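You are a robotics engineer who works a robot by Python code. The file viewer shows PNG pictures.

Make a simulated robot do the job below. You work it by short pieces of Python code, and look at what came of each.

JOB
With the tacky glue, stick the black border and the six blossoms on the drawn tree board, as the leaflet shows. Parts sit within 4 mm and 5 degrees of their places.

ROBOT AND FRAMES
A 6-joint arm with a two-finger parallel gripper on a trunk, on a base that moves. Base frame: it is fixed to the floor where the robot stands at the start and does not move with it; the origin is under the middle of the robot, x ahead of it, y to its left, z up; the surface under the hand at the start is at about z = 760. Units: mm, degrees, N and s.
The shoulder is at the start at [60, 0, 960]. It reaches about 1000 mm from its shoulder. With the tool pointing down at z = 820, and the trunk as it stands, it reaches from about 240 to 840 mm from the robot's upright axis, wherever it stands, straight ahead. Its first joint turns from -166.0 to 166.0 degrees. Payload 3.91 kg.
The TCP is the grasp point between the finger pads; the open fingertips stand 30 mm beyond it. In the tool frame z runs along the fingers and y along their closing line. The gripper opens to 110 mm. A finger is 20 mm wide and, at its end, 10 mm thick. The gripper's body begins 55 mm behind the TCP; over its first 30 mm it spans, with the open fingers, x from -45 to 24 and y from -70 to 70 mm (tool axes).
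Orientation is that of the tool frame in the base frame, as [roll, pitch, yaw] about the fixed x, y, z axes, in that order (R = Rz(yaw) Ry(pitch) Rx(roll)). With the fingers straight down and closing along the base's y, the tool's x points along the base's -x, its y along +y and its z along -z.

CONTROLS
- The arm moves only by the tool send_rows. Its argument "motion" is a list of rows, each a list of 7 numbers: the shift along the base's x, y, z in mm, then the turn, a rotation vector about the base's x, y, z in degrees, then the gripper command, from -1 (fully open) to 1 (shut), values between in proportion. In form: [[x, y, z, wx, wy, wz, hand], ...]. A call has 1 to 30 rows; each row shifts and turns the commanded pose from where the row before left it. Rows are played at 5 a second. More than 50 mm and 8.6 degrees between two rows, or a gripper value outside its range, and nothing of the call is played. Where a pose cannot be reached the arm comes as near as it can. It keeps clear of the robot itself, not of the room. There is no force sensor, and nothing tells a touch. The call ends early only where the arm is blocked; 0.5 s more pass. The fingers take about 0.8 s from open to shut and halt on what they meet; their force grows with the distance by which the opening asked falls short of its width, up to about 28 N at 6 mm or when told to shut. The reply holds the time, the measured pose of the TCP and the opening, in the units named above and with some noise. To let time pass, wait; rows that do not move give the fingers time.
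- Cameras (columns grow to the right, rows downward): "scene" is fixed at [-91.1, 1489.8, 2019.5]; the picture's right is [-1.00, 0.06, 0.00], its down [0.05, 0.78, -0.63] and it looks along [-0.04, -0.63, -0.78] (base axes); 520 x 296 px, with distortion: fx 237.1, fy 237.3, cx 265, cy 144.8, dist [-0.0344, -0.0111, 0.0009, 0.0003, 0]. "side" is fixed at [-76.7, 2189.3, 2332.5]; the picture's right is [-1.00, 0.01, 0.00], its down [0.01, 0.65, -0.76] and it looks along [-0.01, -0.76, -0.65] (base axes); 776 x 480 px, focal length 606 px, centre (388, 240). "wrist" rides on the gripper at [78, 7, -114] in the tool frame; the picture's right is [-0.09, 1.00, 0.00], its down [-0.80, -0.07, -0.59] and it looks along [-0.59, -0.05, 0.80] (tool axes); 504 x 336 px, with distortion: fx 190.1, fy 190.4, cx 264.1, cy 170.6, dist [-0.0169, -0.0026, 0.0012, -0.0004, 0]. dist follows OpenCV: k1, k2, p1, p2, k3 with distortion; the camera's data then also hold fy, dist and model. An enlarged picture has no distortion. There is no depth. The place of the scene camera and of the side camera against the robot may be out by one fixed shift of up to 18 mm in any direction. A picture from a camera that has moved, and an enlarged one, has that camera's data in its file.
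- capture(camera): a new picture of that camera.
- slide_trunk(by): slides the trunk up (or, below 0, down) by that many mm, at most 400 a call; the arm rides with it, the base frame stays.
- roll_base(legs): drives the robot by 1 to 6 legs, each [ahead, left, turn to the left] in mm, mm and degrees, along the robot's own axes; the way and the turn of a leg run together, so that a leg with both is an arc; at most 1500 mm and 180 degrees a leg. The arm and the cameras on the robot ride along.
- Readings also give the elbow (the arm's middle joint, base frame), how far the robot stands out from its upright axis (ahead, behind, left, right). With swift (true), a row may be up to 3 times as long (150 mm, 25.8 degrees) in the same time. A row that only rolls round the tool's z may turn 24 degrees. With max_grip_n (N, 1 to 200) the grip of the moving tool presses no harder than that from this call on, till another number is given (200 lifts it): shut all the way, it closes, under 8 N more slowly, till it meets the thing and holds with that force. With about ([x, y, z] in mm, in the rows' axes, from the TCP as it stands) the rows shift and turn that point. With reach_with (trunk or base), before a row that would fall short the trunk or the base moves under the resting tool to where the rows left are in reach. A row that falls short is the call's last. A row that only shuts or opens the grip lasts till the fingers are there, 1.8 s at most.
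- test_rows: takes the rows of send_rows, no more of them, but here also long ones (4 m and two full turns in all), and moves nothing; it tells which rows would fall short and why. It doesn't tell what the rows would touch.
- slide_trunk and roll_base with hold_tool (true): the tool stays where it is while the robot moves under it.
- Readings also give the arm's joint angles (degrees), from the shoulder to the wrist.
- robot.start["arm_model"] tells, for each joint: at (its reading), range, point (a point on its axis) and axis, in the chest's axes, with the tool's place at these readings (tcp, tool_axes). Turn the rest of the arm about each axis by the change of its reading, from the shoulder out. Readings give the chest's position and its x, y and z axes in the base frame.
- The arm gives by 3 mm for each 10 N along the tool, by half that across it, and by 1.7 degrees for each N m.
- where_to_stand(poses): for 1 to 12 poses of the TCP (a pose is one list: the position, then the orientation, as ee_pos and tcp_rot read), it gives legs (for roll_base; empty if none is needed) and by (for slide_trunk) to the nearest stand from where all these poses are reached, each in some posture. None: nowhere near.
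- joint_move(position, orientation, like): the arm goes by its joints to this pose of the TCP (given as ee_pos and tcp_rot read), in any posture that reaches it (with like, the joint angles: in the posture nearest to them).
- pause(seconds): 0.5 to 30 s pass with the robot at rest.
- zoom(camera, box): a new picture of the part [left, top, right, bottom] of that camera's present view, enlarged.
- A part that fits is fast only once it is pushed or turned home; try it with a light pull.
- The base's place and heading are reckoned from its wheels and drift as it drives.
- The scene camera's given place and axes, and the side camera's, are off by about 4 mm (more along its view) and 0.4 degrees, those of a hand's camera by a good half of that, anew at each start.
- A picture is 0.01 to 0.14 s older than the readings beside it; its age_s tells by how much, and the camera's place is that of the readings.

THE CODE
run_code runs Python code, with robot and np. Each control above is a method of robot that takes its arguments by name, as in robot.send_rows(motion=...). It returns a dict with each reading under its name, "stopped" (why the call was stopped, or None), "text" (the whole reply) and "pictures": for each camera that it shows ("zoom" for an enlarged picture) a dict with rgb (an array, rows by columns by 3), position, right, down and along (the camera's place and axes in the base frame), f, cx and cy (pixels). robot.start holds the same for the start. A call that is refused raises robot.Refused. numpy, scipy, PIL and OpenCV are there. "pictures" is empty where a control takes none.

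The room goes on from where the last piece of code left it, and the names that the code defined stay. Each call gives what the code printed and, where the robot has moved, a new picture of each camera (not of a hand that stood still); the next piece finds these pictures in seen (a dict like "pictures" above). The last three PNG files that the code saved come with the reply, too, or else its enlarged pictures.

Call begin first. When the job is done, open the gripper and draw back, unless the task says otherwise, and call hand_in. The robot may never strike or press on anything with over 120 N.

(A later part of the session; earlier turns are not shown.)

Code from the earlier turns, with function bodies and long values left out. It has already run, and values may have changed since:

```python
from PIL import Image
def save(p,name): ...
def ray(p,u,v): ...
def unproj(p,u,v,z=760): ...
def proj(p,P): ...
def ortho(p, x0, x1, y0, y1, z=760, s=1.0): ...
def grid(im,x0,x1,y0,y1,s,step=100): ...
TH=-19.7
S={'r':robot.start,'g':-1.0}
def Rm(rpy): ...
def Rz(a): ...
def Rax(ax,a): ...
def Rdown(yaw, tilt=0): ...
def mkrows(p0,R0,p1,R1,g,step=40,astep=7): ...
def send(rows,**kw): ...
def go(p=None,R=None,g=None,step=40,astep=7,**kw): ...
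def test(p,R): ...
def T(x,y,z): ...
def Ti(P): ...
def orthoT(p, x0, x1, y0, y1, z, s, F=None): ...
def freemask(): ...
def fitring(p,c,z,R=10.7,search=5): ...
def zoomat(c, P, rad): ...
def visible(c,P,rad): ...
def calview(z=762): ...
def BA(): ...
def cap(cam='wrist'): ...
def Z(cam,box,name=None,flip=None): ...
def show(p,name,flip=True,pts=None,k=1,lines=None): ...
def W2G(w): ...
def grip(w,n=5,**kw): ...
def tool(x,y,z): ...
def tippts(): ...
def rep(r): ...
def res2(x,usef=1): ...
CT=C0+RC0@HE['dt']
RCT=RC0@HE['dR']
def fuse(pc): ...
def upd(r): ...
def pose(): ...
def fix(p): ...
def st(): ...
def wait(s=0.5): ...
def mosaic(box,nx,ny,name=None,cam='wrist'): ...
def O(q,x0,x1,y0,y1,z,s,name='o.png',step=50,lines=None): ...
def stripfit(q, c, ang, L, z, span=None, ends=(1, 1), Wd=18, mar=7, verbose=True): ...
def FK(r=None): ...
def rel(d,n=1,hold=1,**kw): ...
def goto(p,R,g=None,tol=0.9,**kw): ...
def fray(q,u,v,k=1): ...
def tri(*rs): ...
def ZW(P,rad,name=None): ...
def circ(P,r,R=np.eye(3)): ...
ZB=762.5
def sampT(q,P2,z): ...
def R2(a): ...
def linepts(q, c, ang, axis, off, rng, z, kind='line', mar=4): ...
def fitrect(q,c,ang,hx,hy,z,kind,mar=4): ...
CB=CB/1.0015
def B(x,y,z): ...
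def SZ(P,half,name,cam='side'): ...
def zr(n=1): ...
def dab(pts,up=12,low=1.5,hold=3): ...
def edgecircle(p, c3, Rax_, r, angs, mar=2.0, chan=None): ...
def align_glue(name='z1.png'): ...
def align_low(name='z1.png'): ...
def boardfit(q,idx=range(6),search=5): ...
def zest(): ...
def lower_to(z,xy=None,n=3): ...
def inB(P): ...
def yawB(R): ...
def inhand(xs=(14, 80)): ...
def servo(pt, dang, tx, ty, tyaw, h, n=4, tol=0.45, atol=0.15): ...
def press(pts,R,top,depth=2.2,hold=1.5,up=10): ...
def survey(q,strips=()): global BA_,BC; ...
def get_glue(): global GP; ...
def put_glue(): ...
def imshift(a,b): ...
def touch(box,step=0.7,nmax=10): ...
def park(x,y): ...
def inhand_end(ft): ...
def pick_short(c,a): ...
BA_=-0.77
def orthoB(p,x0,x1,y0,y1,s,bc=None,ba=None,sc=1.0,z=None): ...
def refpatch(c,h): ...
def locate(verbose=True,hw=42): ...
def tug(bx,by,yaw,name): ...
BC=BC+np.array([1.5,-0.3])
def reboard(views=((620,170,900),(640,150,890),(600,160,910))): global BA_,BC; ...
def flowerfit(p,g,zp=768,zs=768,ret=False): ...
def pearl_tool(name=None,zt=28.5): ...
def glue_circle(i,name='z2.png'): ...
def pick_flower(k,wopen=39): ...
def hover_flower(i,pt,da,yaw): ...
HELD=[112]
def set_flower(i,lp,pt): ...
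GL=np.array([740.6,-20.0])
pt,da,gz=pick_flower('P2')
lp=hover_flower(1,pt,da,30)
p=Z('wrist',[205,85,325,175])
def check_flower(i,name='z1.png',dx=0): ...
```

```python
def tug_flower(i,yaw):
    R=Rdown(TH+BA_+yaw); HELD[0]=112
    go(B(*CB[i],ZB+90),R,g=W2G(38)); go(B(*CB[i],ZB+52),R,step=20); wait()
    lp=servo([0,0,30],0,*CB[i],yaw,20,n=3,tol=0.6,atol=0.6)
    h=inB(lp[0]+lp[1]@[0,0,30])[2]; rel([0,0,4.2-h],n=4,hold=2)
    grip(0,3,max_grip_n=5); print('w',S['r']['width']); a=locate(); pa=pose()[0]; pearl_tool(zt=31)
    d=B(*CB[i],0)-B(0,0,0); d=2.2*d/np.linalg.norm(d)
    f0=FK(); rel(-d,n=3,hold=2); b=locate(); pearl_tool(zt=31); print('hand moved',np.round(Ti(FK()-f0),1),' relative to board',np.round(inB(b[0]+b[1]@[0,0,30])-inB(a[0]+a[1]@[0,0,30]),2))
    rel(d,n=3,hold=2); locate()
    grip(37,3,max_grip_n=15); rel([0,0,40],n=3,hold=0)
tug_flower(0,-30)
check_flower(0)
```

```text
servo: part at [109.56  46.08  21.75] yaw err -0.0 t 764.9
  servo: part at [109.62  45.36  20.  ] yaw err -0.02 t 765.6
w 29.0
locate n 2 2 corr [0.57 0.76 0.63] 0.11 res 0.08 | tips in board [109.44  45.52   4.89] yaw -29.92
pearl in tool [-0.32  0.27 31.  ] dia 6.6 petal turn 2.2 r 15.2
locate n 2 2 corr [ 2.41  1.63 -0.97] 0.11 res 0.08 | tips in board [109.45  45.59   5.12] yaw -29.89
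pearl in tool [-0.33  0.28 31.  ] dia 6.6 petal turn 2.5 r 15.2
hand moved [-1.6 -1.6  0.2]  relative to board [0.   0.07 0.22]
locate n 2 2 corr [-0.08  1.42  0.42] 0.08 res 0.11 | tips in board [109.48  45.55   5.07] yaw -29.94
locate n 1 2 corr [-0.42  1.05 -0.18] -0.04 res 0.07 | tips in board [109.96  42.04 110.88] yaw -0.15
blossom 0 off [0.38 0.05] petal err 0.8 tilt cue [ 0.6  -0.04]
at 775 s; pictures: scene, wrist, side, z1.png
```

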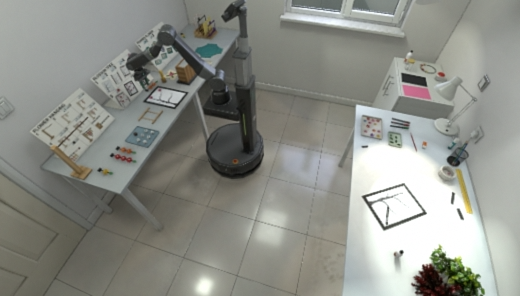

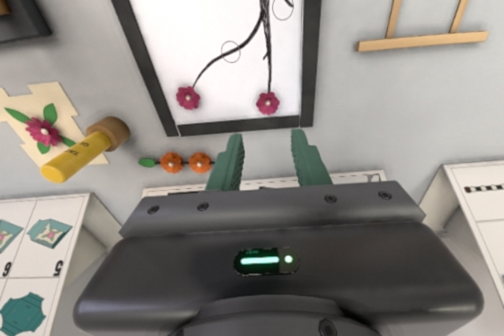

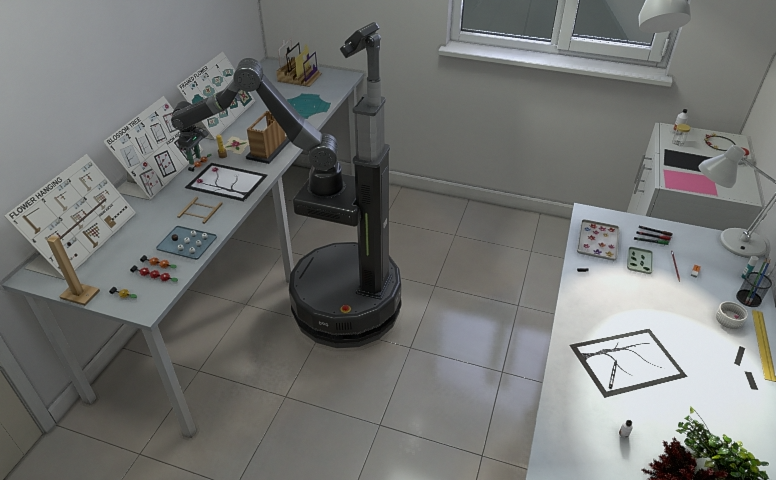

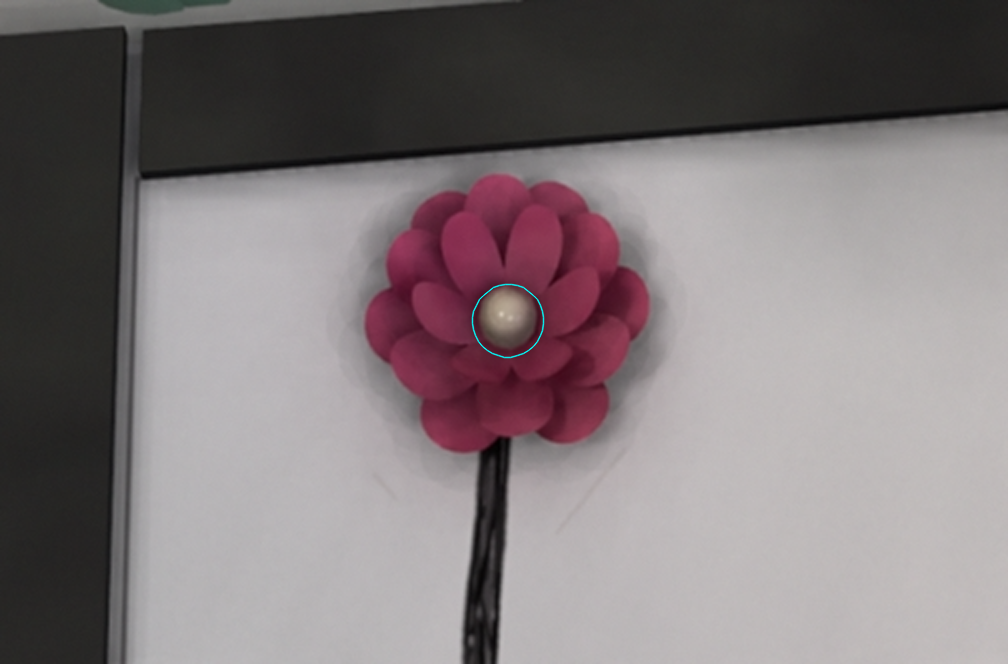

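```python
BC=BC+np.array([0.2,-0.8])
glue_circle(3)
pt,da,gz=pick_flower('P3',wopen=37)
lp=hover_flower(3,pt,da,-90)
p=Z('wrist',[205,85,325,175])
Image.open('z2.png').save('dot.png'); Image.open('p.png').save('p.png'); show(p,'z1.png',k=2)
```

```text
tube off [ 1.02 -0.36 -1.28] 0.05
t 787.3 T [741.2 -20.6 845.7] rpy [0.  0.2 0.2] w 23.6 J [3.4, 49.9, 0.0, 70.2, -0.1, 60.1, -3.1] base [103.9  80.1] -19.5 trunk [-375.0, 165.0]
tube in tool [ 0.86  0.15 53.  ] 0.04
locate n 2 4 corr [0.35 1.01 0.24] 0.21 res 0.13 | tips in board [13.54 69.91 61.4 ] yaw 0.59
dab 3 tip height 1.1 t 793.9
tube in tool [ 0.82  0.14 53.  ] 0.041646286642370356 hole [741.1 -20.5 792. ] 0.07500000000536389 delta [  0.43  -0.77 -59.95]
low: tube in tool [ 0.96  0.15 53.  ] 0.05 holder [739.7 -20.6 792. ] 0.09 delta [ -0.07   0.52 -14.5 ]
low: tube in tool [ 0.8   0.14 53.  ] 0.03 holder [740.  -20.7 792. ] 0.12 delta [ 0.71 -0.12 -0.5 ]
t 801.3 T [740.  -20.8 845.5] rpy [ 0.1 -0.1  0.2] w 23.6 J [3.4, 49.6, 0.0, 70.8, 0.1, 59.5, -3.3] base [103.9  80.1] -19.5 trunk [-375.0, 165.0]
t 813.4 T [ 584.8 -361.   796.2] rpy [ 0.1  0.2 -8.9] w 28.9 J [40.1, 56.0, 0.0, 67.2, -0.1, 56.8, -30.6] base [103.9  80.1] -19.5 trunk [-375.0, 165.0]
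pearl in tool [-0.11  0.12 30.33] dia 6.6 petal turn -0.4 r 15.4
tips above base 3.5
  servo: part at [14.01 67.73  7.45] yaw err -0.26 t 822.4
  servo: part at [14.13 68.37  5.49] yaw err -0.29 t 823.0
  servo: part at [12.67 67.23  4.29] yaw err 0.22 t 823.7
  servo: part at [14.75 67.7   5.43] yaw err 0.2 t 824.4
at 824 s; pictures: scene, wrist, side, dot.png, p.png, z1.png
```

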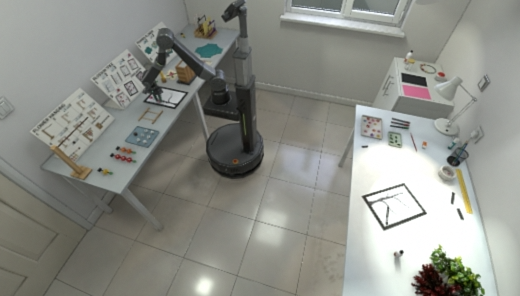

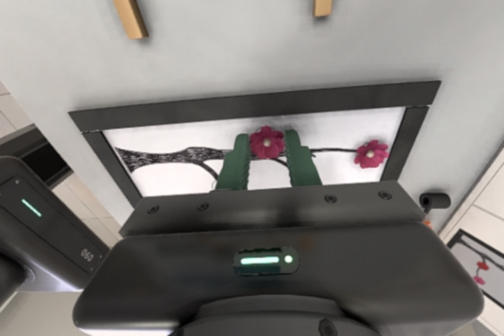

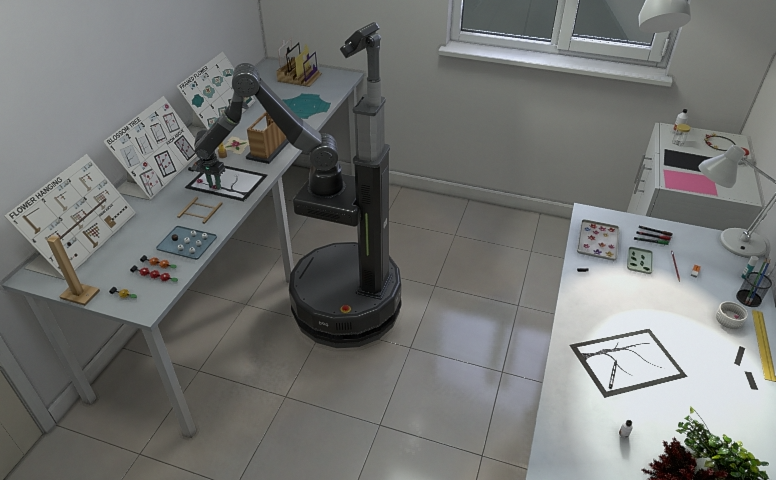

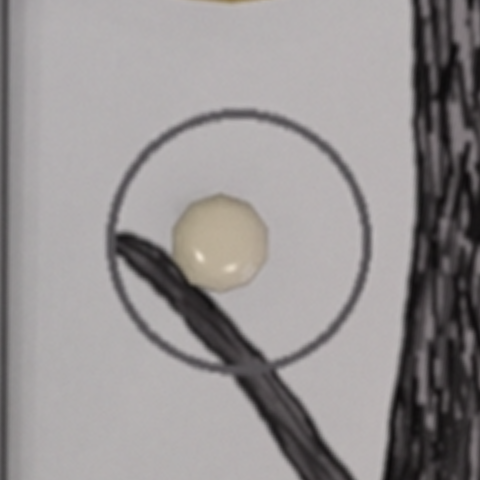

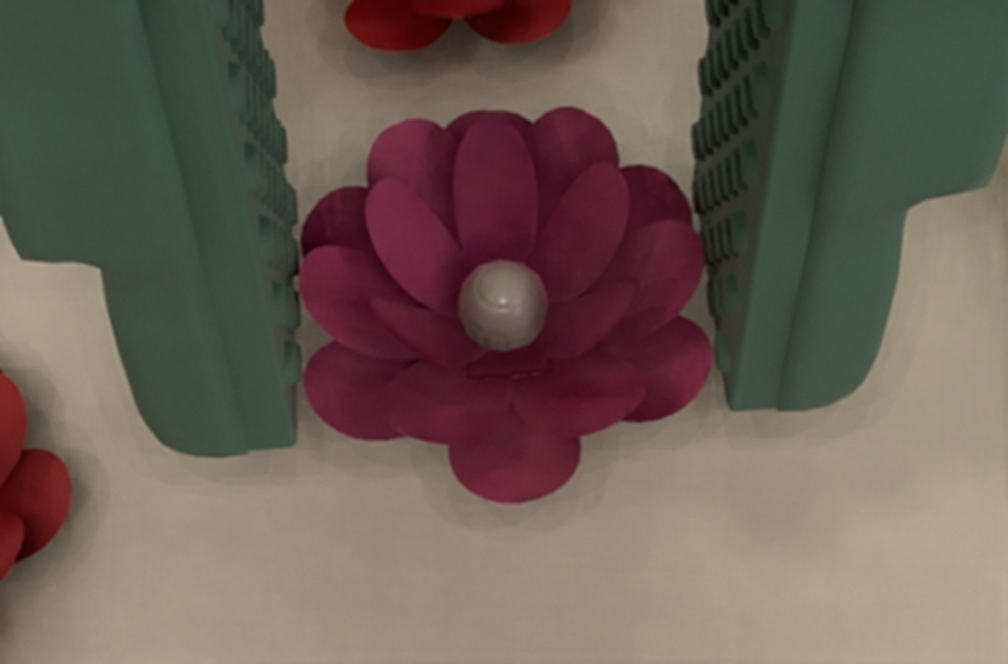

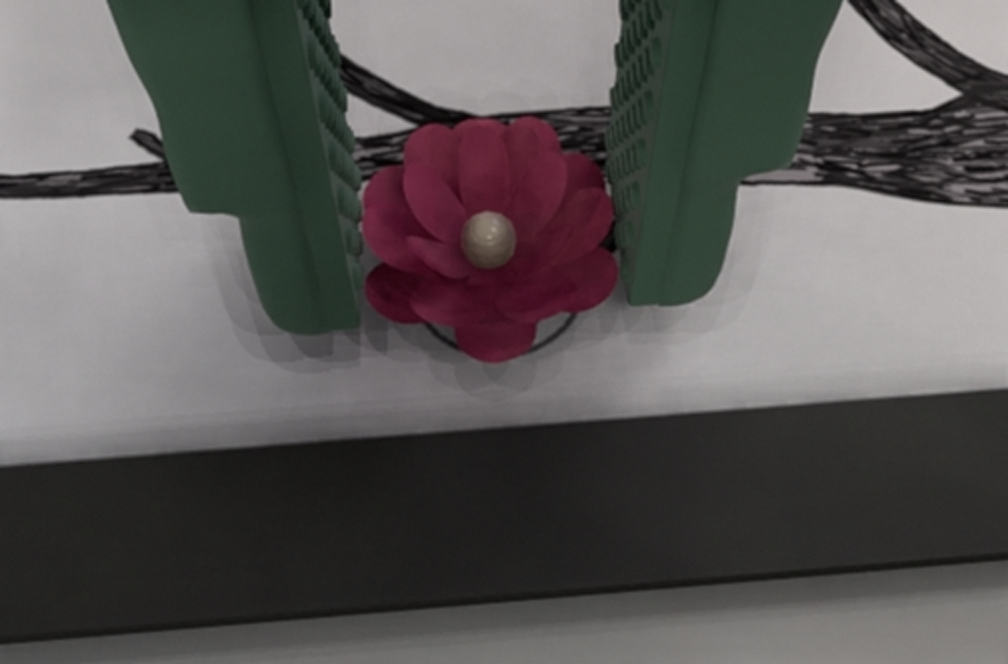

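```python
rel(T(-0.5,0,0),hold=1); lp=locate()
set_flower(3,lp,pt)
check_flower(3)
```

```text
locate n 0 4 corr [ 0.17 -0.22  0.59] 0.17 res 0.1 | tips in board [14.6  67.83  8.98] yaw -89.81
locate n 0 4 corr [-0.88 -0.86  0.29] 0.16 res 0.07 | tips in board [14.62 67.61  3.35] yaw -89.84
pearl in tool [-0.31  0.02 30.33] dia 6.7 petal turn -1.2 r 15.5
locate n 2 3 corr [0.04 0.05 0.38] 0.16 res 0.09 | tips in board [ 15.28  63.47 110.14] yaw 0.16
blossom 3 off [ 0.54 -0.02] petal err -0.3 tilt cue [ 0.53 -0.14]
at 835 s; pictures: scene, wrist, side, z1.png
```

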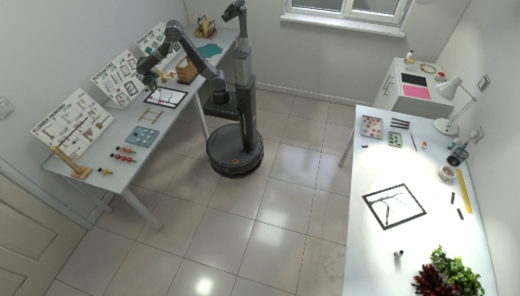

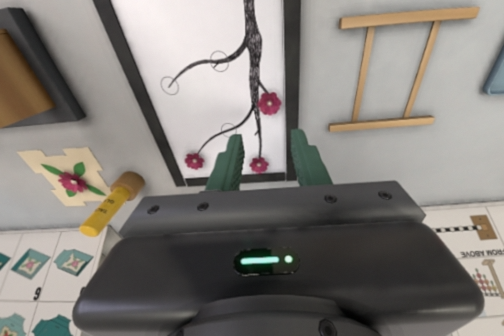

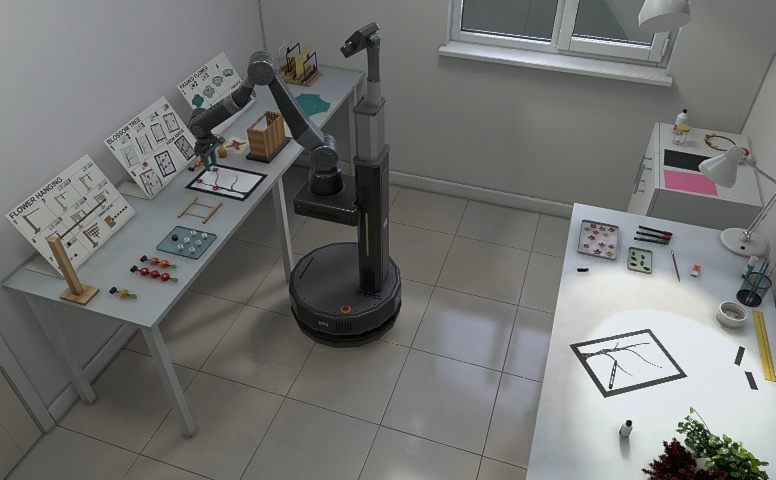

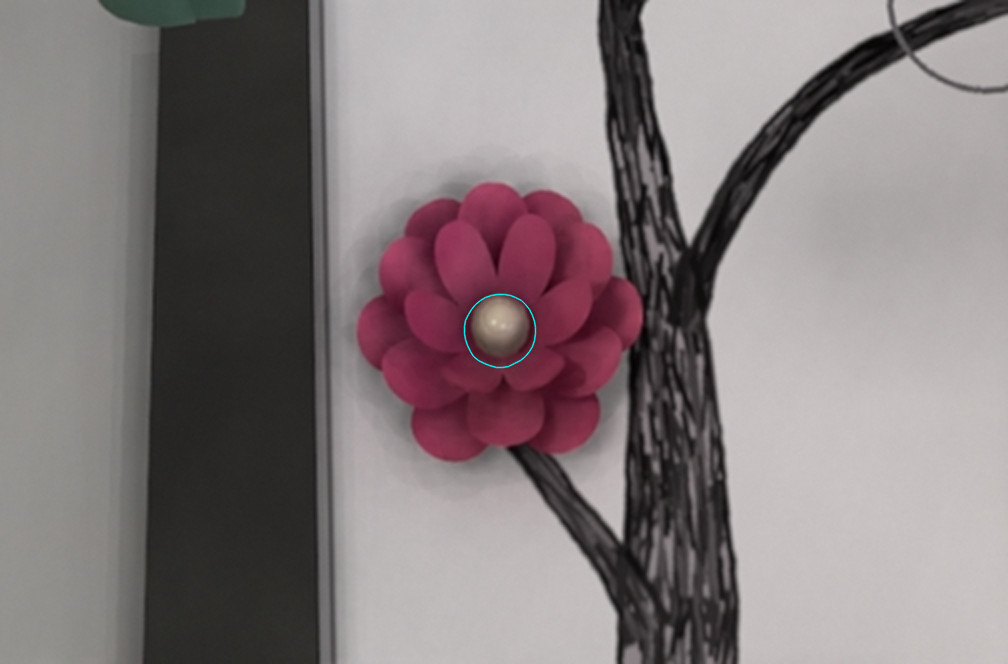

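```python
glue_circle(4)
pt,da,gz=pick_flower('P4',wopen=38)
lp=hover_flower(4,pt,da,30)
p=Z('wrist',[205,85,325,175])
Image.open('z2.png').save('dot.png'); Image.open('p.png').save('p.png'); show(p,'z1.png',k=2)
```

```text
tube off [-0.23 -0.54  0.33] 0.04
t 845.3 T [740.3 -19.1 844.5] rpy [-0.   0.   0.2] w 24.1 J [3.2, 49.6, 0.0, 70.7, -0.2, 59.6, -3.0] base [103.9  80.1] -19.5 trunk [-375.0, 165.0]
tube in tool [-0.33  0.2  53.  ] 0.04
locate n 1 5 corr [ 1.32 -0.24  0.02] 0.18 res 0.13 | tips in board [-16.41 -57.08  62.03] yaw 0.07
dab 4 tip height 1.6 t 851.5
tube in tool [-0.34  0.18 53.  ] 0.04629898151195455 hole [741.2 -21.  792. ] 0.0711826806145508 delta [ -0.85  -0.34 -59.87]
low: tube in tool [-0.21  0.18 53.  ] 0.04 holder [739.7 -20.5 792. ] 0.12 delta [ -0.41   0.51 -14.8 ]
low: tube in tool [-0.21  0.18 53.  ] 0.04 holder [740.6 -21.1 792. ] 0.11 delta [  0.01   0.03 -15.23]
low: tube in tool [-0.32  0.16 53.  ] 0.04 holder [739.7 -20.2 792. ] 0.11 delta [-0.01 -0.07  0.01]
t 858.6 T [739.2 -20.4 845. ] rpy [ 0.1 -0.2  0.3] w 24.1 J [3.4, 49.4, 0.0, 71.0, 0.2, 59.3, -3.4] base [103.9  80.1] -19.5 trunk [-375.0, 165.0]
t 871.1 T [ 534.5 -378.5  797.6] rpy [-0.3  0.2 75.7] w 28.9 J [44.6, 53.7, 0.0, 72.1, -0.1, 53.7, -119.8] base [103.9  80.1] -19.5 trunk [-375.0, 165.0]
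pearl in tool [ 0.59  0.39 30.31] dia 6.1 petal turn 1.1 r 15.6
tips above base 3.5
  servo: part at [-15.24 -56.06   7.49] yaw err -0.13 t 879.4
  servo: part at [-16.91 -56.75   4.97] yaw err -0.14 t 880.0
at 880 s; pictures: scene, wrist, side, dot.png, p.png, z1.png
```

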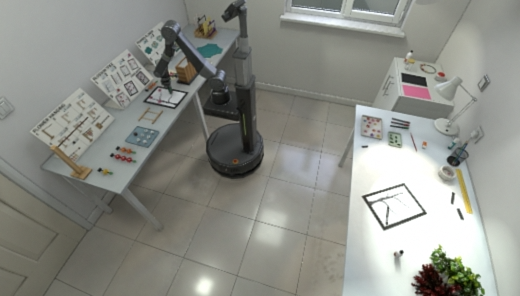

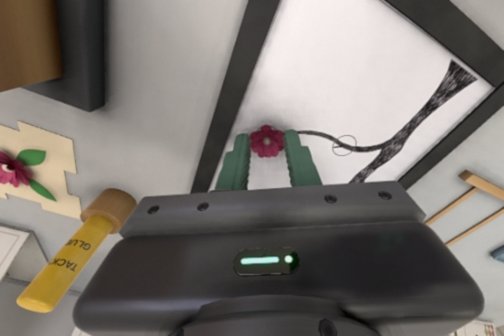

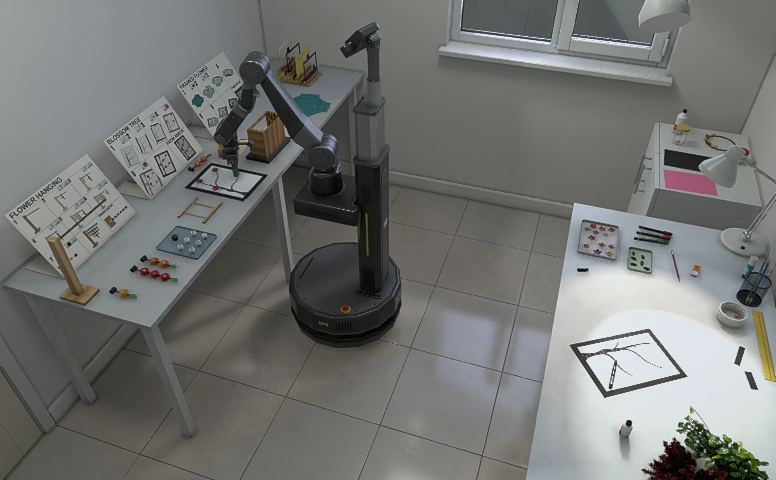

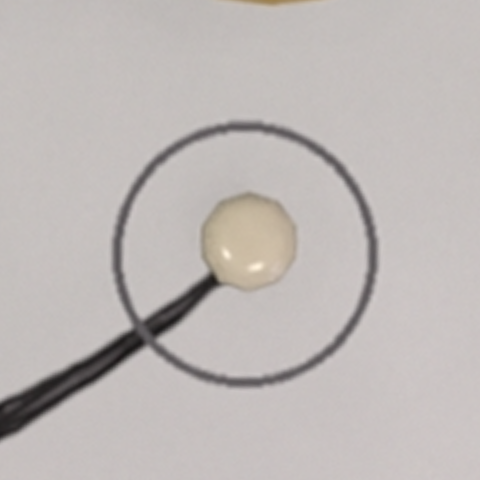

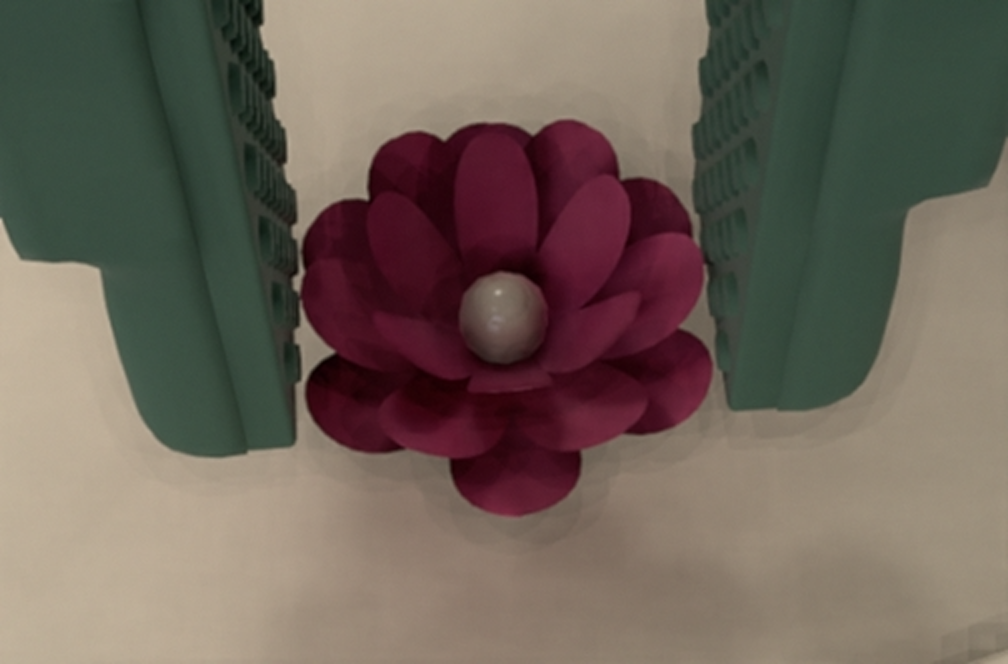

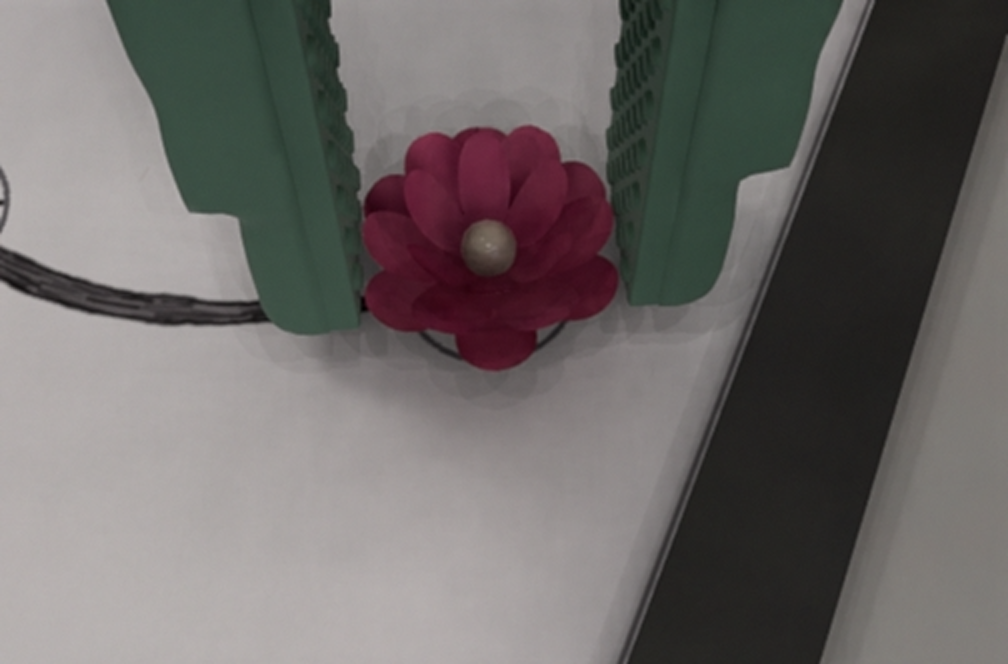

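```python
set_flower(4,lp,pt)
check_flower(4,'z1.png')
tug_flower(1,30)
tug_flower(3,-90)
go(B(0,0,900),Rdown(TH)); SZ(B(0,0,ZB),36,'z2.png')
```

```text
locate n 1 4 corr [ 1.45 -0.41  0.19] 0.05 res 0.05 | tips in board [-16.25 -56.93   3.41] yaw 29.03
pearl in tool [ 0.76  0.15 30.31] dia 6.6 petal turn -0.3 r 15.3
locate n 1 4 corr [ 1.04 -0.35  0.48] 0.26 res 0.09 | tips in board [-15.38 -60.   110.11] yaw 0.38
blossom 4 off [-0.21 -0.42] petal err -1.6 tilt cue [0.62 0.  ]
  servo: part at [ 95.94 -55.05  21.46] yaw err -0.57 t 891.4
  servo: part at [ 93.99 -55.75  20.37] yaw err -0.02 t 892.1
  servo: part at [ 94.27 -56.72  19.54] yaw err -0.04 t 892.8
w 28.9
locate n 1 2 corr [ 1.62  0.74 -0.14] 0.29 res 0.13 | tips in board [ 94.   -56.4    4.98] yaw 29.97
pearl in tool [-0.05  0.11 31.  ] dia 6.6 petal turn -0.0 r 15.3
locate n 1 2 corr [1.65 0.98 0.16] 0.29 res 0.13 | tips in board [ 94.03 -56.49   4.98] yaw 30.01
pearl in tool [-0.05  0.1  31.  ] dia 6.6 petal turn -0.1 r 15.3
hand moved [-1.4  0.4  0.6]  relative to board [ 0.03 -0.09 -0.  ]
locate n 1 2 corr [ 1.64  0.73 -0.06] 0.32 res 0.13 | tips in board [ 94.03 -56.39   4.86] yaw 30.0
  servo: part at [13.29 67.81 22.92] yaw err -0.26 t 905.9
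  servo: part at [14.3  68.71 20.54] yaw err 0.2 t 906.5
  servo: part at [14.43 67.75 19.1 ] yaw err 0.19 t 907.2
w 29.0
locate n 0 4 corr [-0.31  0.11  0.07] 0.15 res 0.07 | tips in board [14.55 67.79  4.51] yaw -89.9
pearl in tool [ 0.24  0.05 31.  ] dia 6.7 petal turn -1.2 r 15.4
locate n 0 4 corr [0.73 2.09 0.35] 0.08 res 0.11 | tips in board [14.32 67.55  4.09] yaw -89.94
pearl in tool [ 0.25  0.05 31.  ] dia 6.7 petal turn -1.2 r 15.4
hand moved [-0.8 -1.2  0.2]  relative to board [-0.23 -0.24 -0.43]
locate n 0 4 corr [ 0.11 -0.75 -0.17] 0.14 res 0.08 | tips in board [14.74 67.94  4.71] yaw -89.88
at 919 s; pictures: scene, wrist, side, z1.png, z2.png
```

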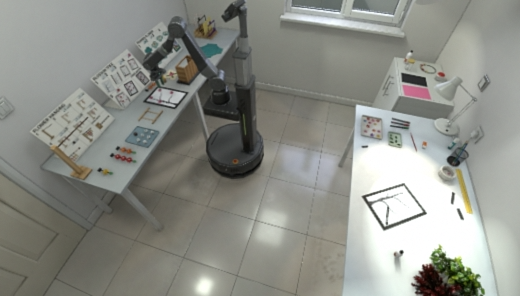

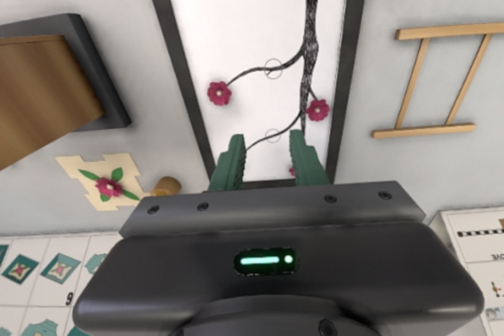

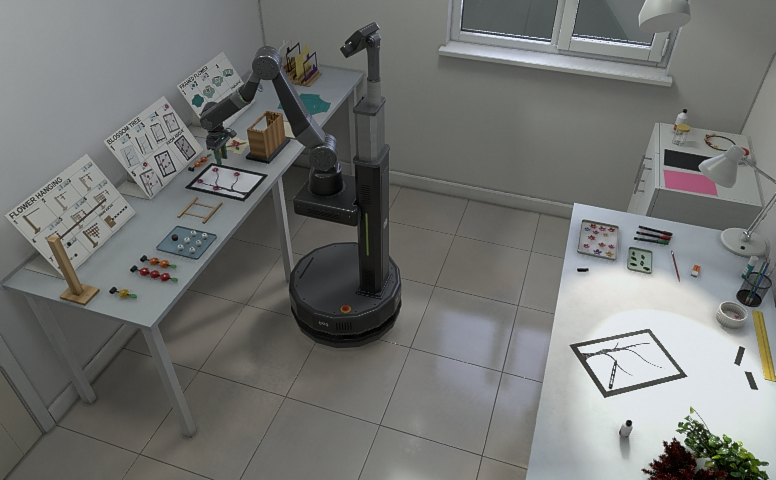

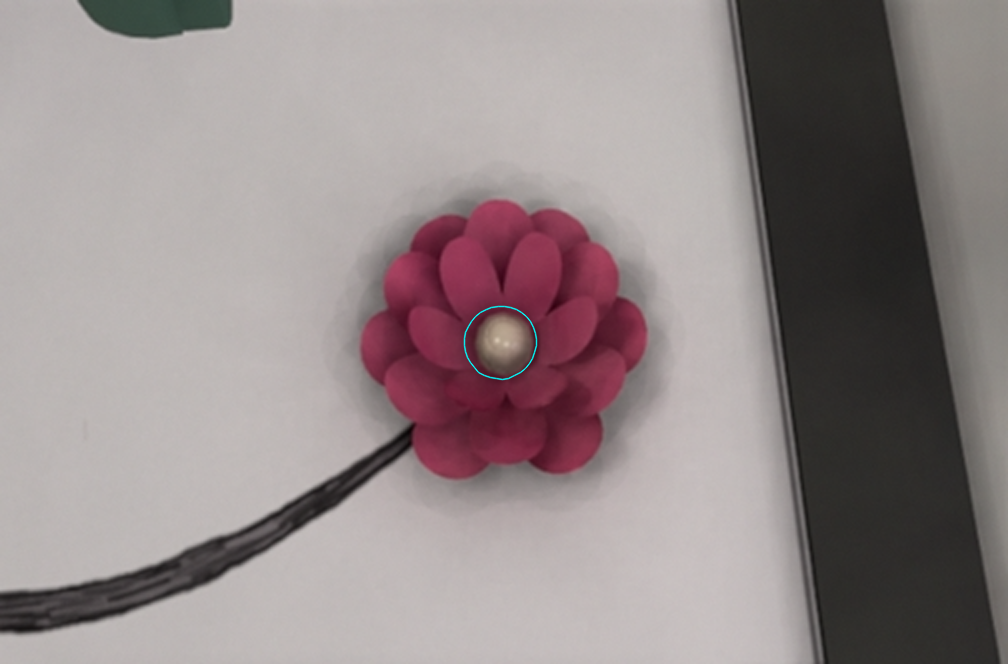

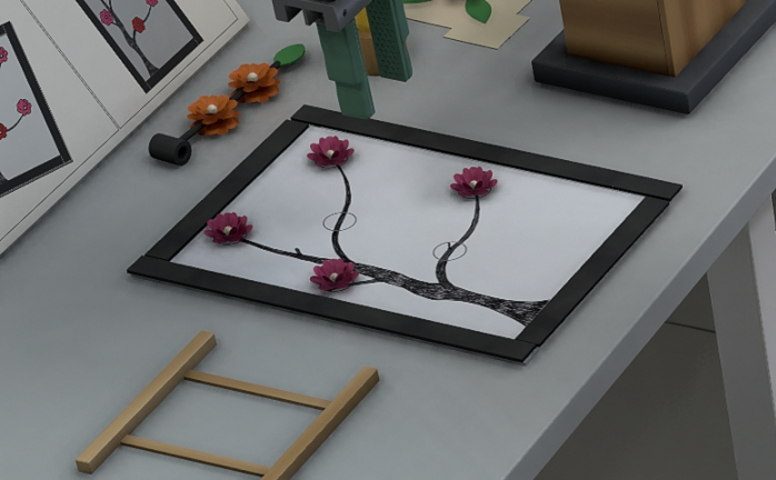

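```python
wait(25); tug_flower(4,30)
HELD[0]=122; reboard(views=((620,170,900),(640,150,890))); HELD[0]=112
Image.fromarray(cap()['rgb'][::-1,::-1]).save('z1.png')
```

```text
servo: part at [-14.39 -56.09  22.58] yaw err -0.25 t 947.1
  servo: part at [-16.94 -57.1   19.61] yaw err -0.18 t 947.7
w 29.3
locate n 1 4 corr [ 1.77 -0.44  0.09] 0.18 res 0.07 | tips in board [-16.75 -57.34   4.44] yaw 29.83
pearl in tool [ 0.18  0.17 31.  ] dia 6.6 petal turn -1.4 r 15.3
locate n 1 4 corr [ 2.49 -2.68  0.23] 0.17 res 0.07 | tips in board [-16.81 -57.3    4.48] yaw 29.86
pearl in tool [ 0.14  0.14 31.  ] dia 6.6 petal turn -1.5 r 15.3
hand moved [0.4 2.  0. ]  relative to board [-0.06  0.04  0.04]
locate n 1 4 corr [ 3.04 -1.52  0.  ] 0.22 res 0.09 | tips in board [-16.76 -57.34   4.13] yaw 29.91
locate n 1 3 corr [ 2.58 -1.49 -0.33] 0.14 res 0.09 | tips in board [  9.12   6.09 108.88] yaw 0.57
locate n 1 2 corr [ 1.28 -2.41 -0.09] 0.12 res 0.07 | tips in board [ 29.8  -12.21  97.42] yaw 0.11
board [[610.3, 163.1], [611.7, 164.1]] [-0.34 -0.32] -> [610.98911856 163.58802935] -0.33023913010615924
at 958 s; pictures: scene, wrist, side, z1.png
```

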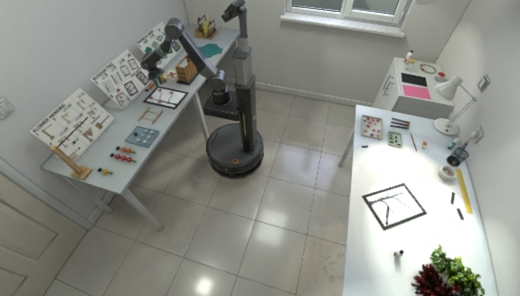

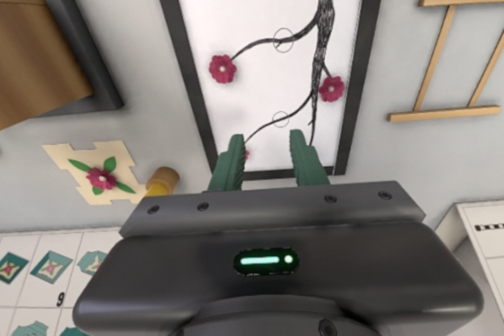

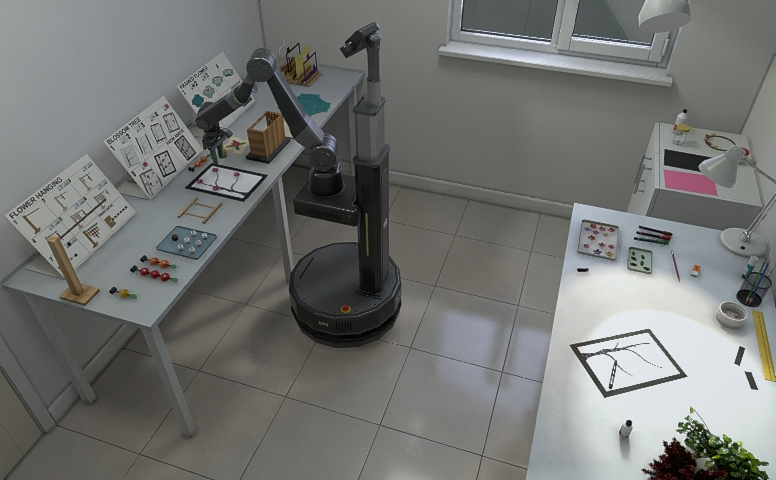

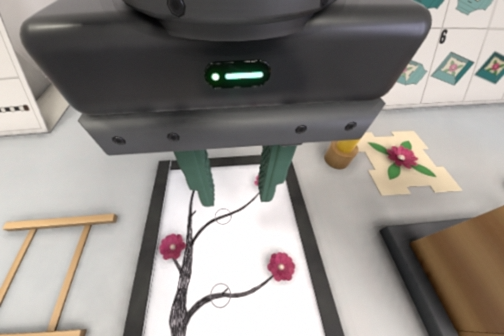

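```python
glue_circle(2)
pt,da,gz=pick_flower('R1',wopen=39)
lp=hover_flower(2,pt,da,30); locate()
p=Z('wrist',[205,85,325,175])
Image.open('z2.png').save('dot.png'); Image.open('p.png').save('p.png'); show(p,'z1.png',k=2)
```

```text
tube off [-0.42 -0.79 -0.32] 0.05
t 969.6 T [740.5 -20.9 844.2] rpy [-0.1 -0.2  0.1] w 23.8 J [3.4, 49.6, 0.0, 70.9, 0.0, 59.2, -3.1] base [103.9  80.1] -19.5 trunk [-375.0, 165.0]
tube in tool [ 0.09  0.12 53.  ] 0.04
too few marks 1
dab 2 tip height 1.8 t 976.4
tube in tool [ 0.08  0.11 53.  ] 0.049503538094235466 hole [739.5 -20.  792. ] 0.060934520361358935 delta [  1.18  -0.16 -60.74]
low: tube in tool [ 0.2   0.11 53.  ] 0.05 holder [739.3 -19.7 792. ] 0.15 delta [ -0.63  -0.63 -14.55]
low: tube in tool [ 0.21  0.12 53.  ] 0.04 holder [739.3 -19.7 792. ] 0.16 delta [ -0.73  -0.58 -14.9 ]
low: tube in tool [ 0.12  0.12 53.  ] 0.05 holder [740.2 -20.5 792. ] 0.11 delta [-0.29  0.55  0.2 ]
t 983.9 T [740.8 -21.7 844.8] rpy [0.6 0.3 0.2] w 23.8 J [3.7, 49.8, 0.0, 70.2, 0.6, 60.2, -3.8] base [103.9  80.1] -19.5 trunk [-375.0, 165.0]
t 996.1 T [ 591.  -311.4  796. ] rpy [-0.2  0.6 22.6] w 29.2 J [35.7, 53.0, 0.0, 73.9, -0.7, 53.0, -57.5] base [103.9  80.1] -19.5 trunk [-375.0, 165.0]
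pearl in tool [ 1.59  0.18 30.12] dia 6.6 petal turn -0.1 r 15.4
tips above base 3.3
  servo: part at [49.09  8.07  7.91] yaw err 0.02 t 1004.4
  servo: part at [49.22  7.04  5.29] yaw err -0.36 t 1005.1
locate n 1 2 corr [0.49 0.42 0.52] 0.05 res 0.09 | tips in board [50.69  7.67  8.6 ] yaw 30.47
at 1005 s; pictures: scene, wrist, side, dot.png, p.png, z1.png
```

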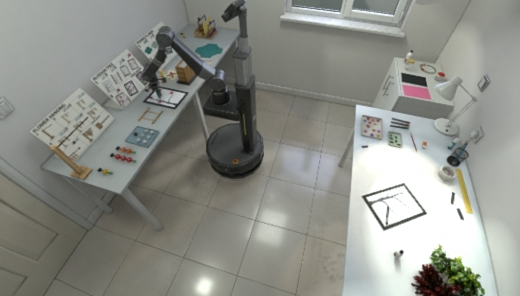

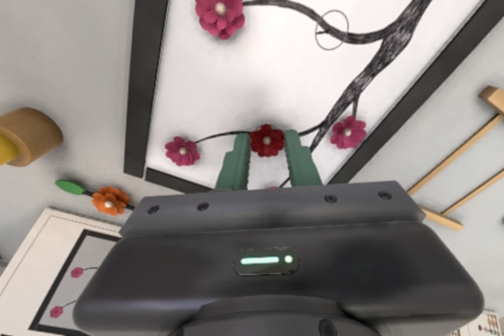

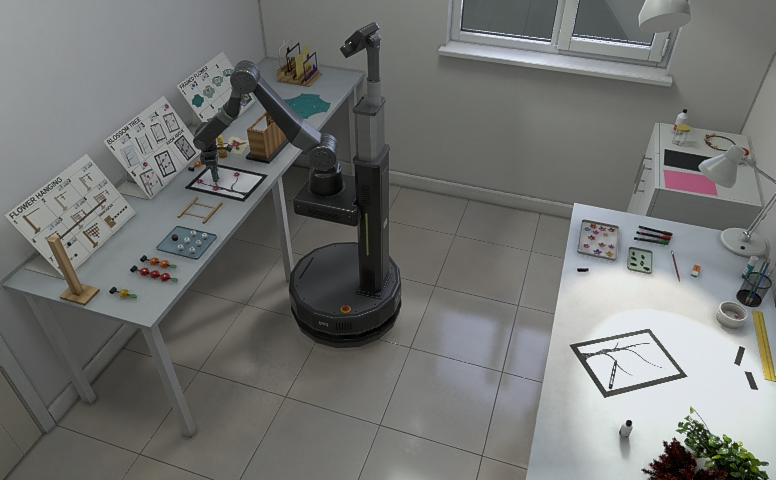

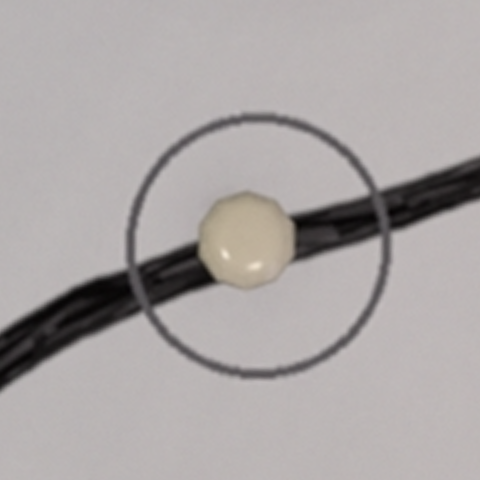

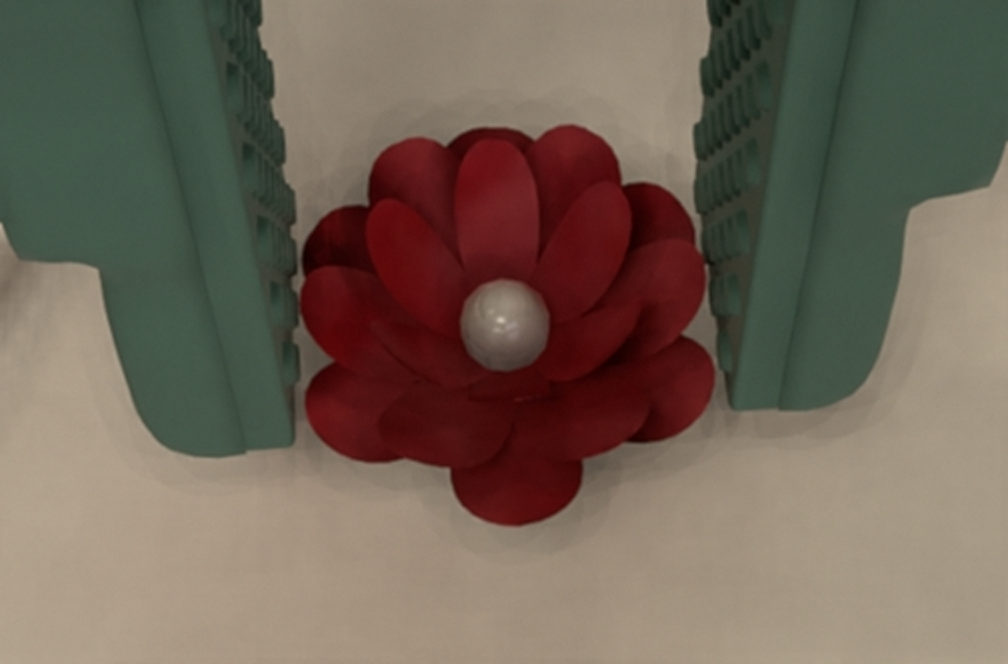

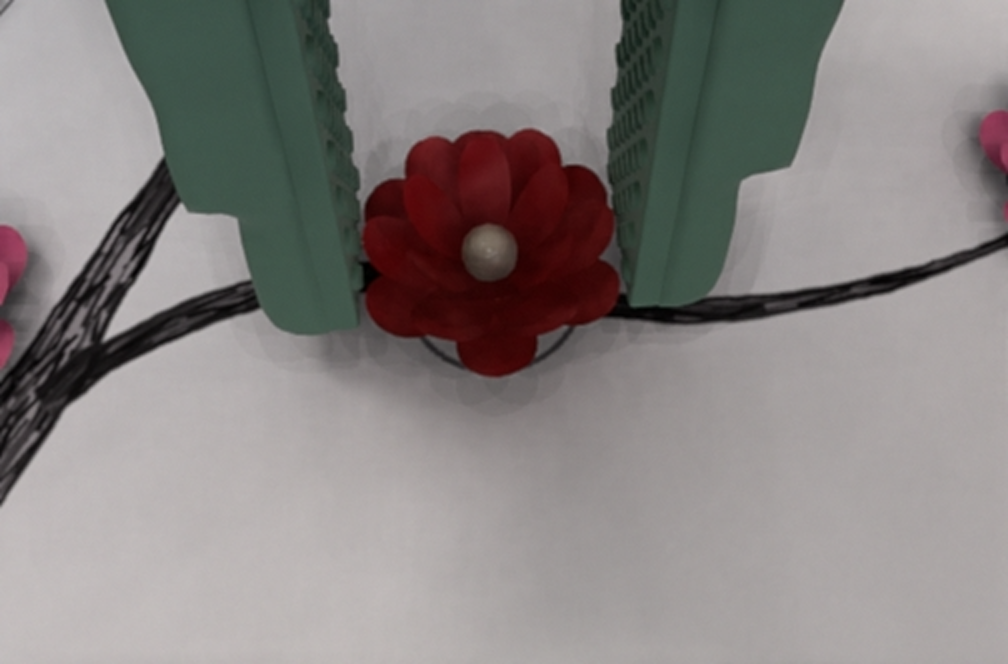

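```python
set_flower(2,lp,pt)
check_flower(2,'z1.png',dx=-25)
SZ(T(*GL,820),24,'z2.png')
```

```text
locate n 1 2 corr [0.45 0.92 0.21] 0.12 res 0.1 | tips in board [50.88  7.12  3.43] yaw 30.55
pearl in tool [ 1.5   0.05 30.12] dia 6.6 petal turn -0.7 r 15.5
locate n 1 2 corr [ 0.14 -0.73 -0.08] 0.17 res 0.11 | tips in board [ 24.75   3.51 110.26] yaw 0.1
blossom 2 off [-0.75 -0.45] petal err 1.7 tilt cue [ 0.71 -0.  ]
at 1013 s; pictures: scene, wrist, side, z1.png, z2.png
```

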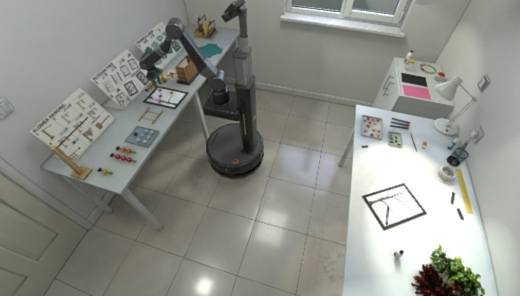

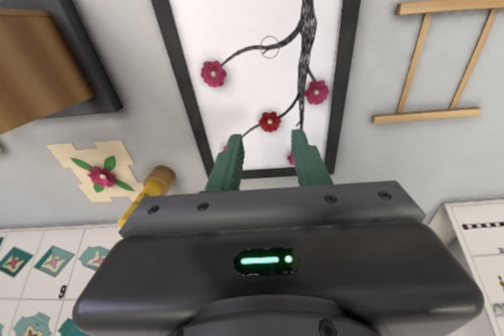

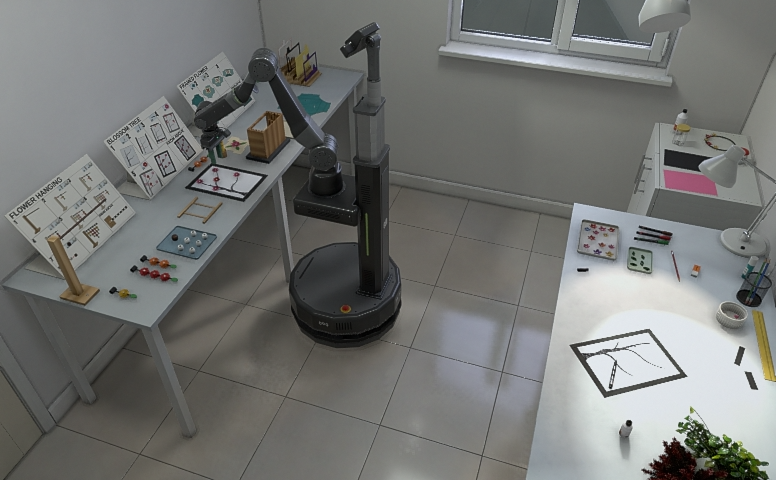

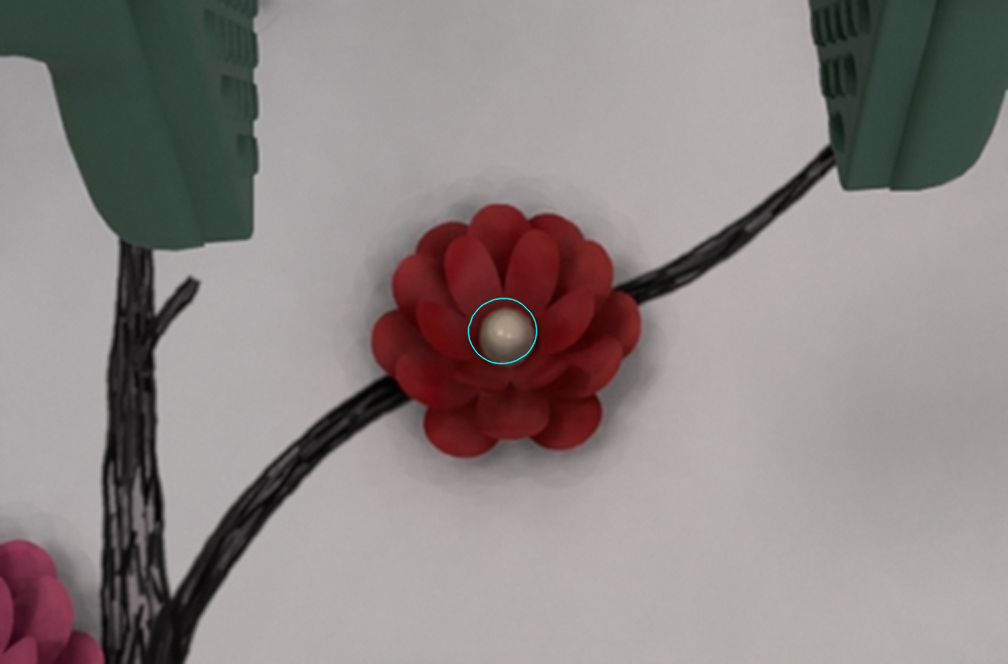

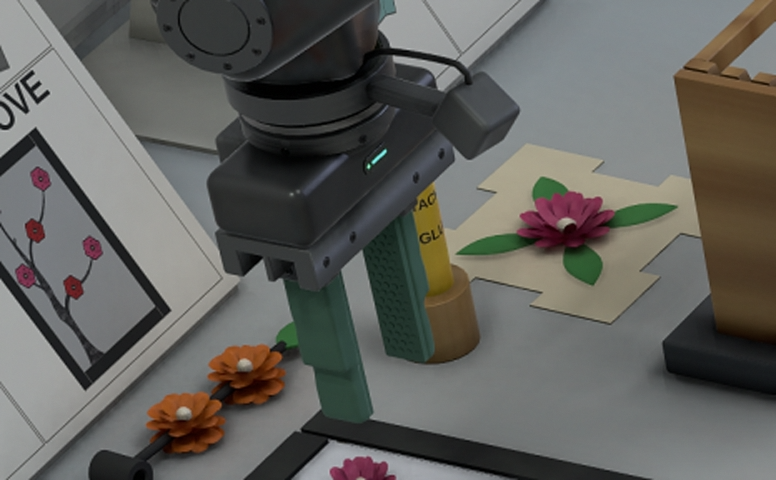

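```python
glue_circle(5)
pt,da,gz=pick_flower('R2',wopen=39)
lp=hover_flower(5,pt,da,30); locate()
p=Z('wrist',[205,85,325,175])
Image.open('z2.png').save('dot.png'); Image.open('p.png').save('p.png'); show(p,'z1.png',k=2)
```

```text
tube off [-0.55  0.16 -0.06] 0.04
t 1024.6 T [740.8 -21.3 843.9] rpy [-0.1  0.2  0.2] w 24.0 J [3.4, 49.8, 0.0, 70.5, -0.1, 59.8, -3.0] base [103.9  80.1] -19.5 trunk [-375.0, 165.0]
tube in tool [ 0.25  0.22 53.  ] 0.04
locate n 0 3 corr [ 0.66 -0.05  0.05] 0.05 res 0.05 | tips in board [-38.76  12.14  61.74] yaw 0.44
dab 5 tip height 1.3 t 1031.9
tube in tool [ 0.23  0.18 53.  ] 0.04407130464197806 hole [740.  -21.1 792. ] 0.055042685798810886 delta [  0.83  -0.35 -59.91]
low: tube in tool [ 0.36  0.17 53.  ] 0.04 holder [739.8 -20.7 792. ] 0.11 delta [ -0.35  -0.27 -16.27]
low: tube in tool [ 0.24  0.18 53.  ] 0.04 holder [740.8 -20.4 792. ] 0.13 delta [-0.14  0.21 -0.41]
t 1039.7 T [741.3 -21.1 845.4] rpy [ 0.3  0.1 -0. ] w 24.0 J [3.5, 49.7, 0.0, 70.4, 0.3, 59.8, -3.3] base [103.9  80.1] -19.5 trunk [-375.0, 165.0]
t 1051.9 T [ 636.7 -368.1  796.2] rpy [-0.1  0.1 22. ] w 29.0 J [37.6, 60.3, 0.0, 57.7, -0.2, 61.9, -59.1] base [103.9  80.1] -19.5 trunk [-375.0, 165.0]
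pearl in tool [ 1.19  0.27 30.28] dia 6.6 petal turn 0.0 r 15.4
tips above base 3.5
  servo: part at [-38.76  11.73   7.92] yaw err -0.26 t 1060.7
  servo: part at [-37.37  11.88   4.5 ] yaw err -0.26 t 1061.3
  servo: part at [-38.69  11.98   4.91] yaw err 0.35 t 1062.0
  servo: part at [-38.05  12.25   5.59] yaw err 0.34 t 1062.7
locate n 0 3 corr [ 0.95 -0.21  0.26] 0.07 res 0.06 | tips in board [-36.87  12.6    9.06] yaw 29.64
at 1063 s; pictures: scene, wrist, side, dot.png, p.png, z1.png
```

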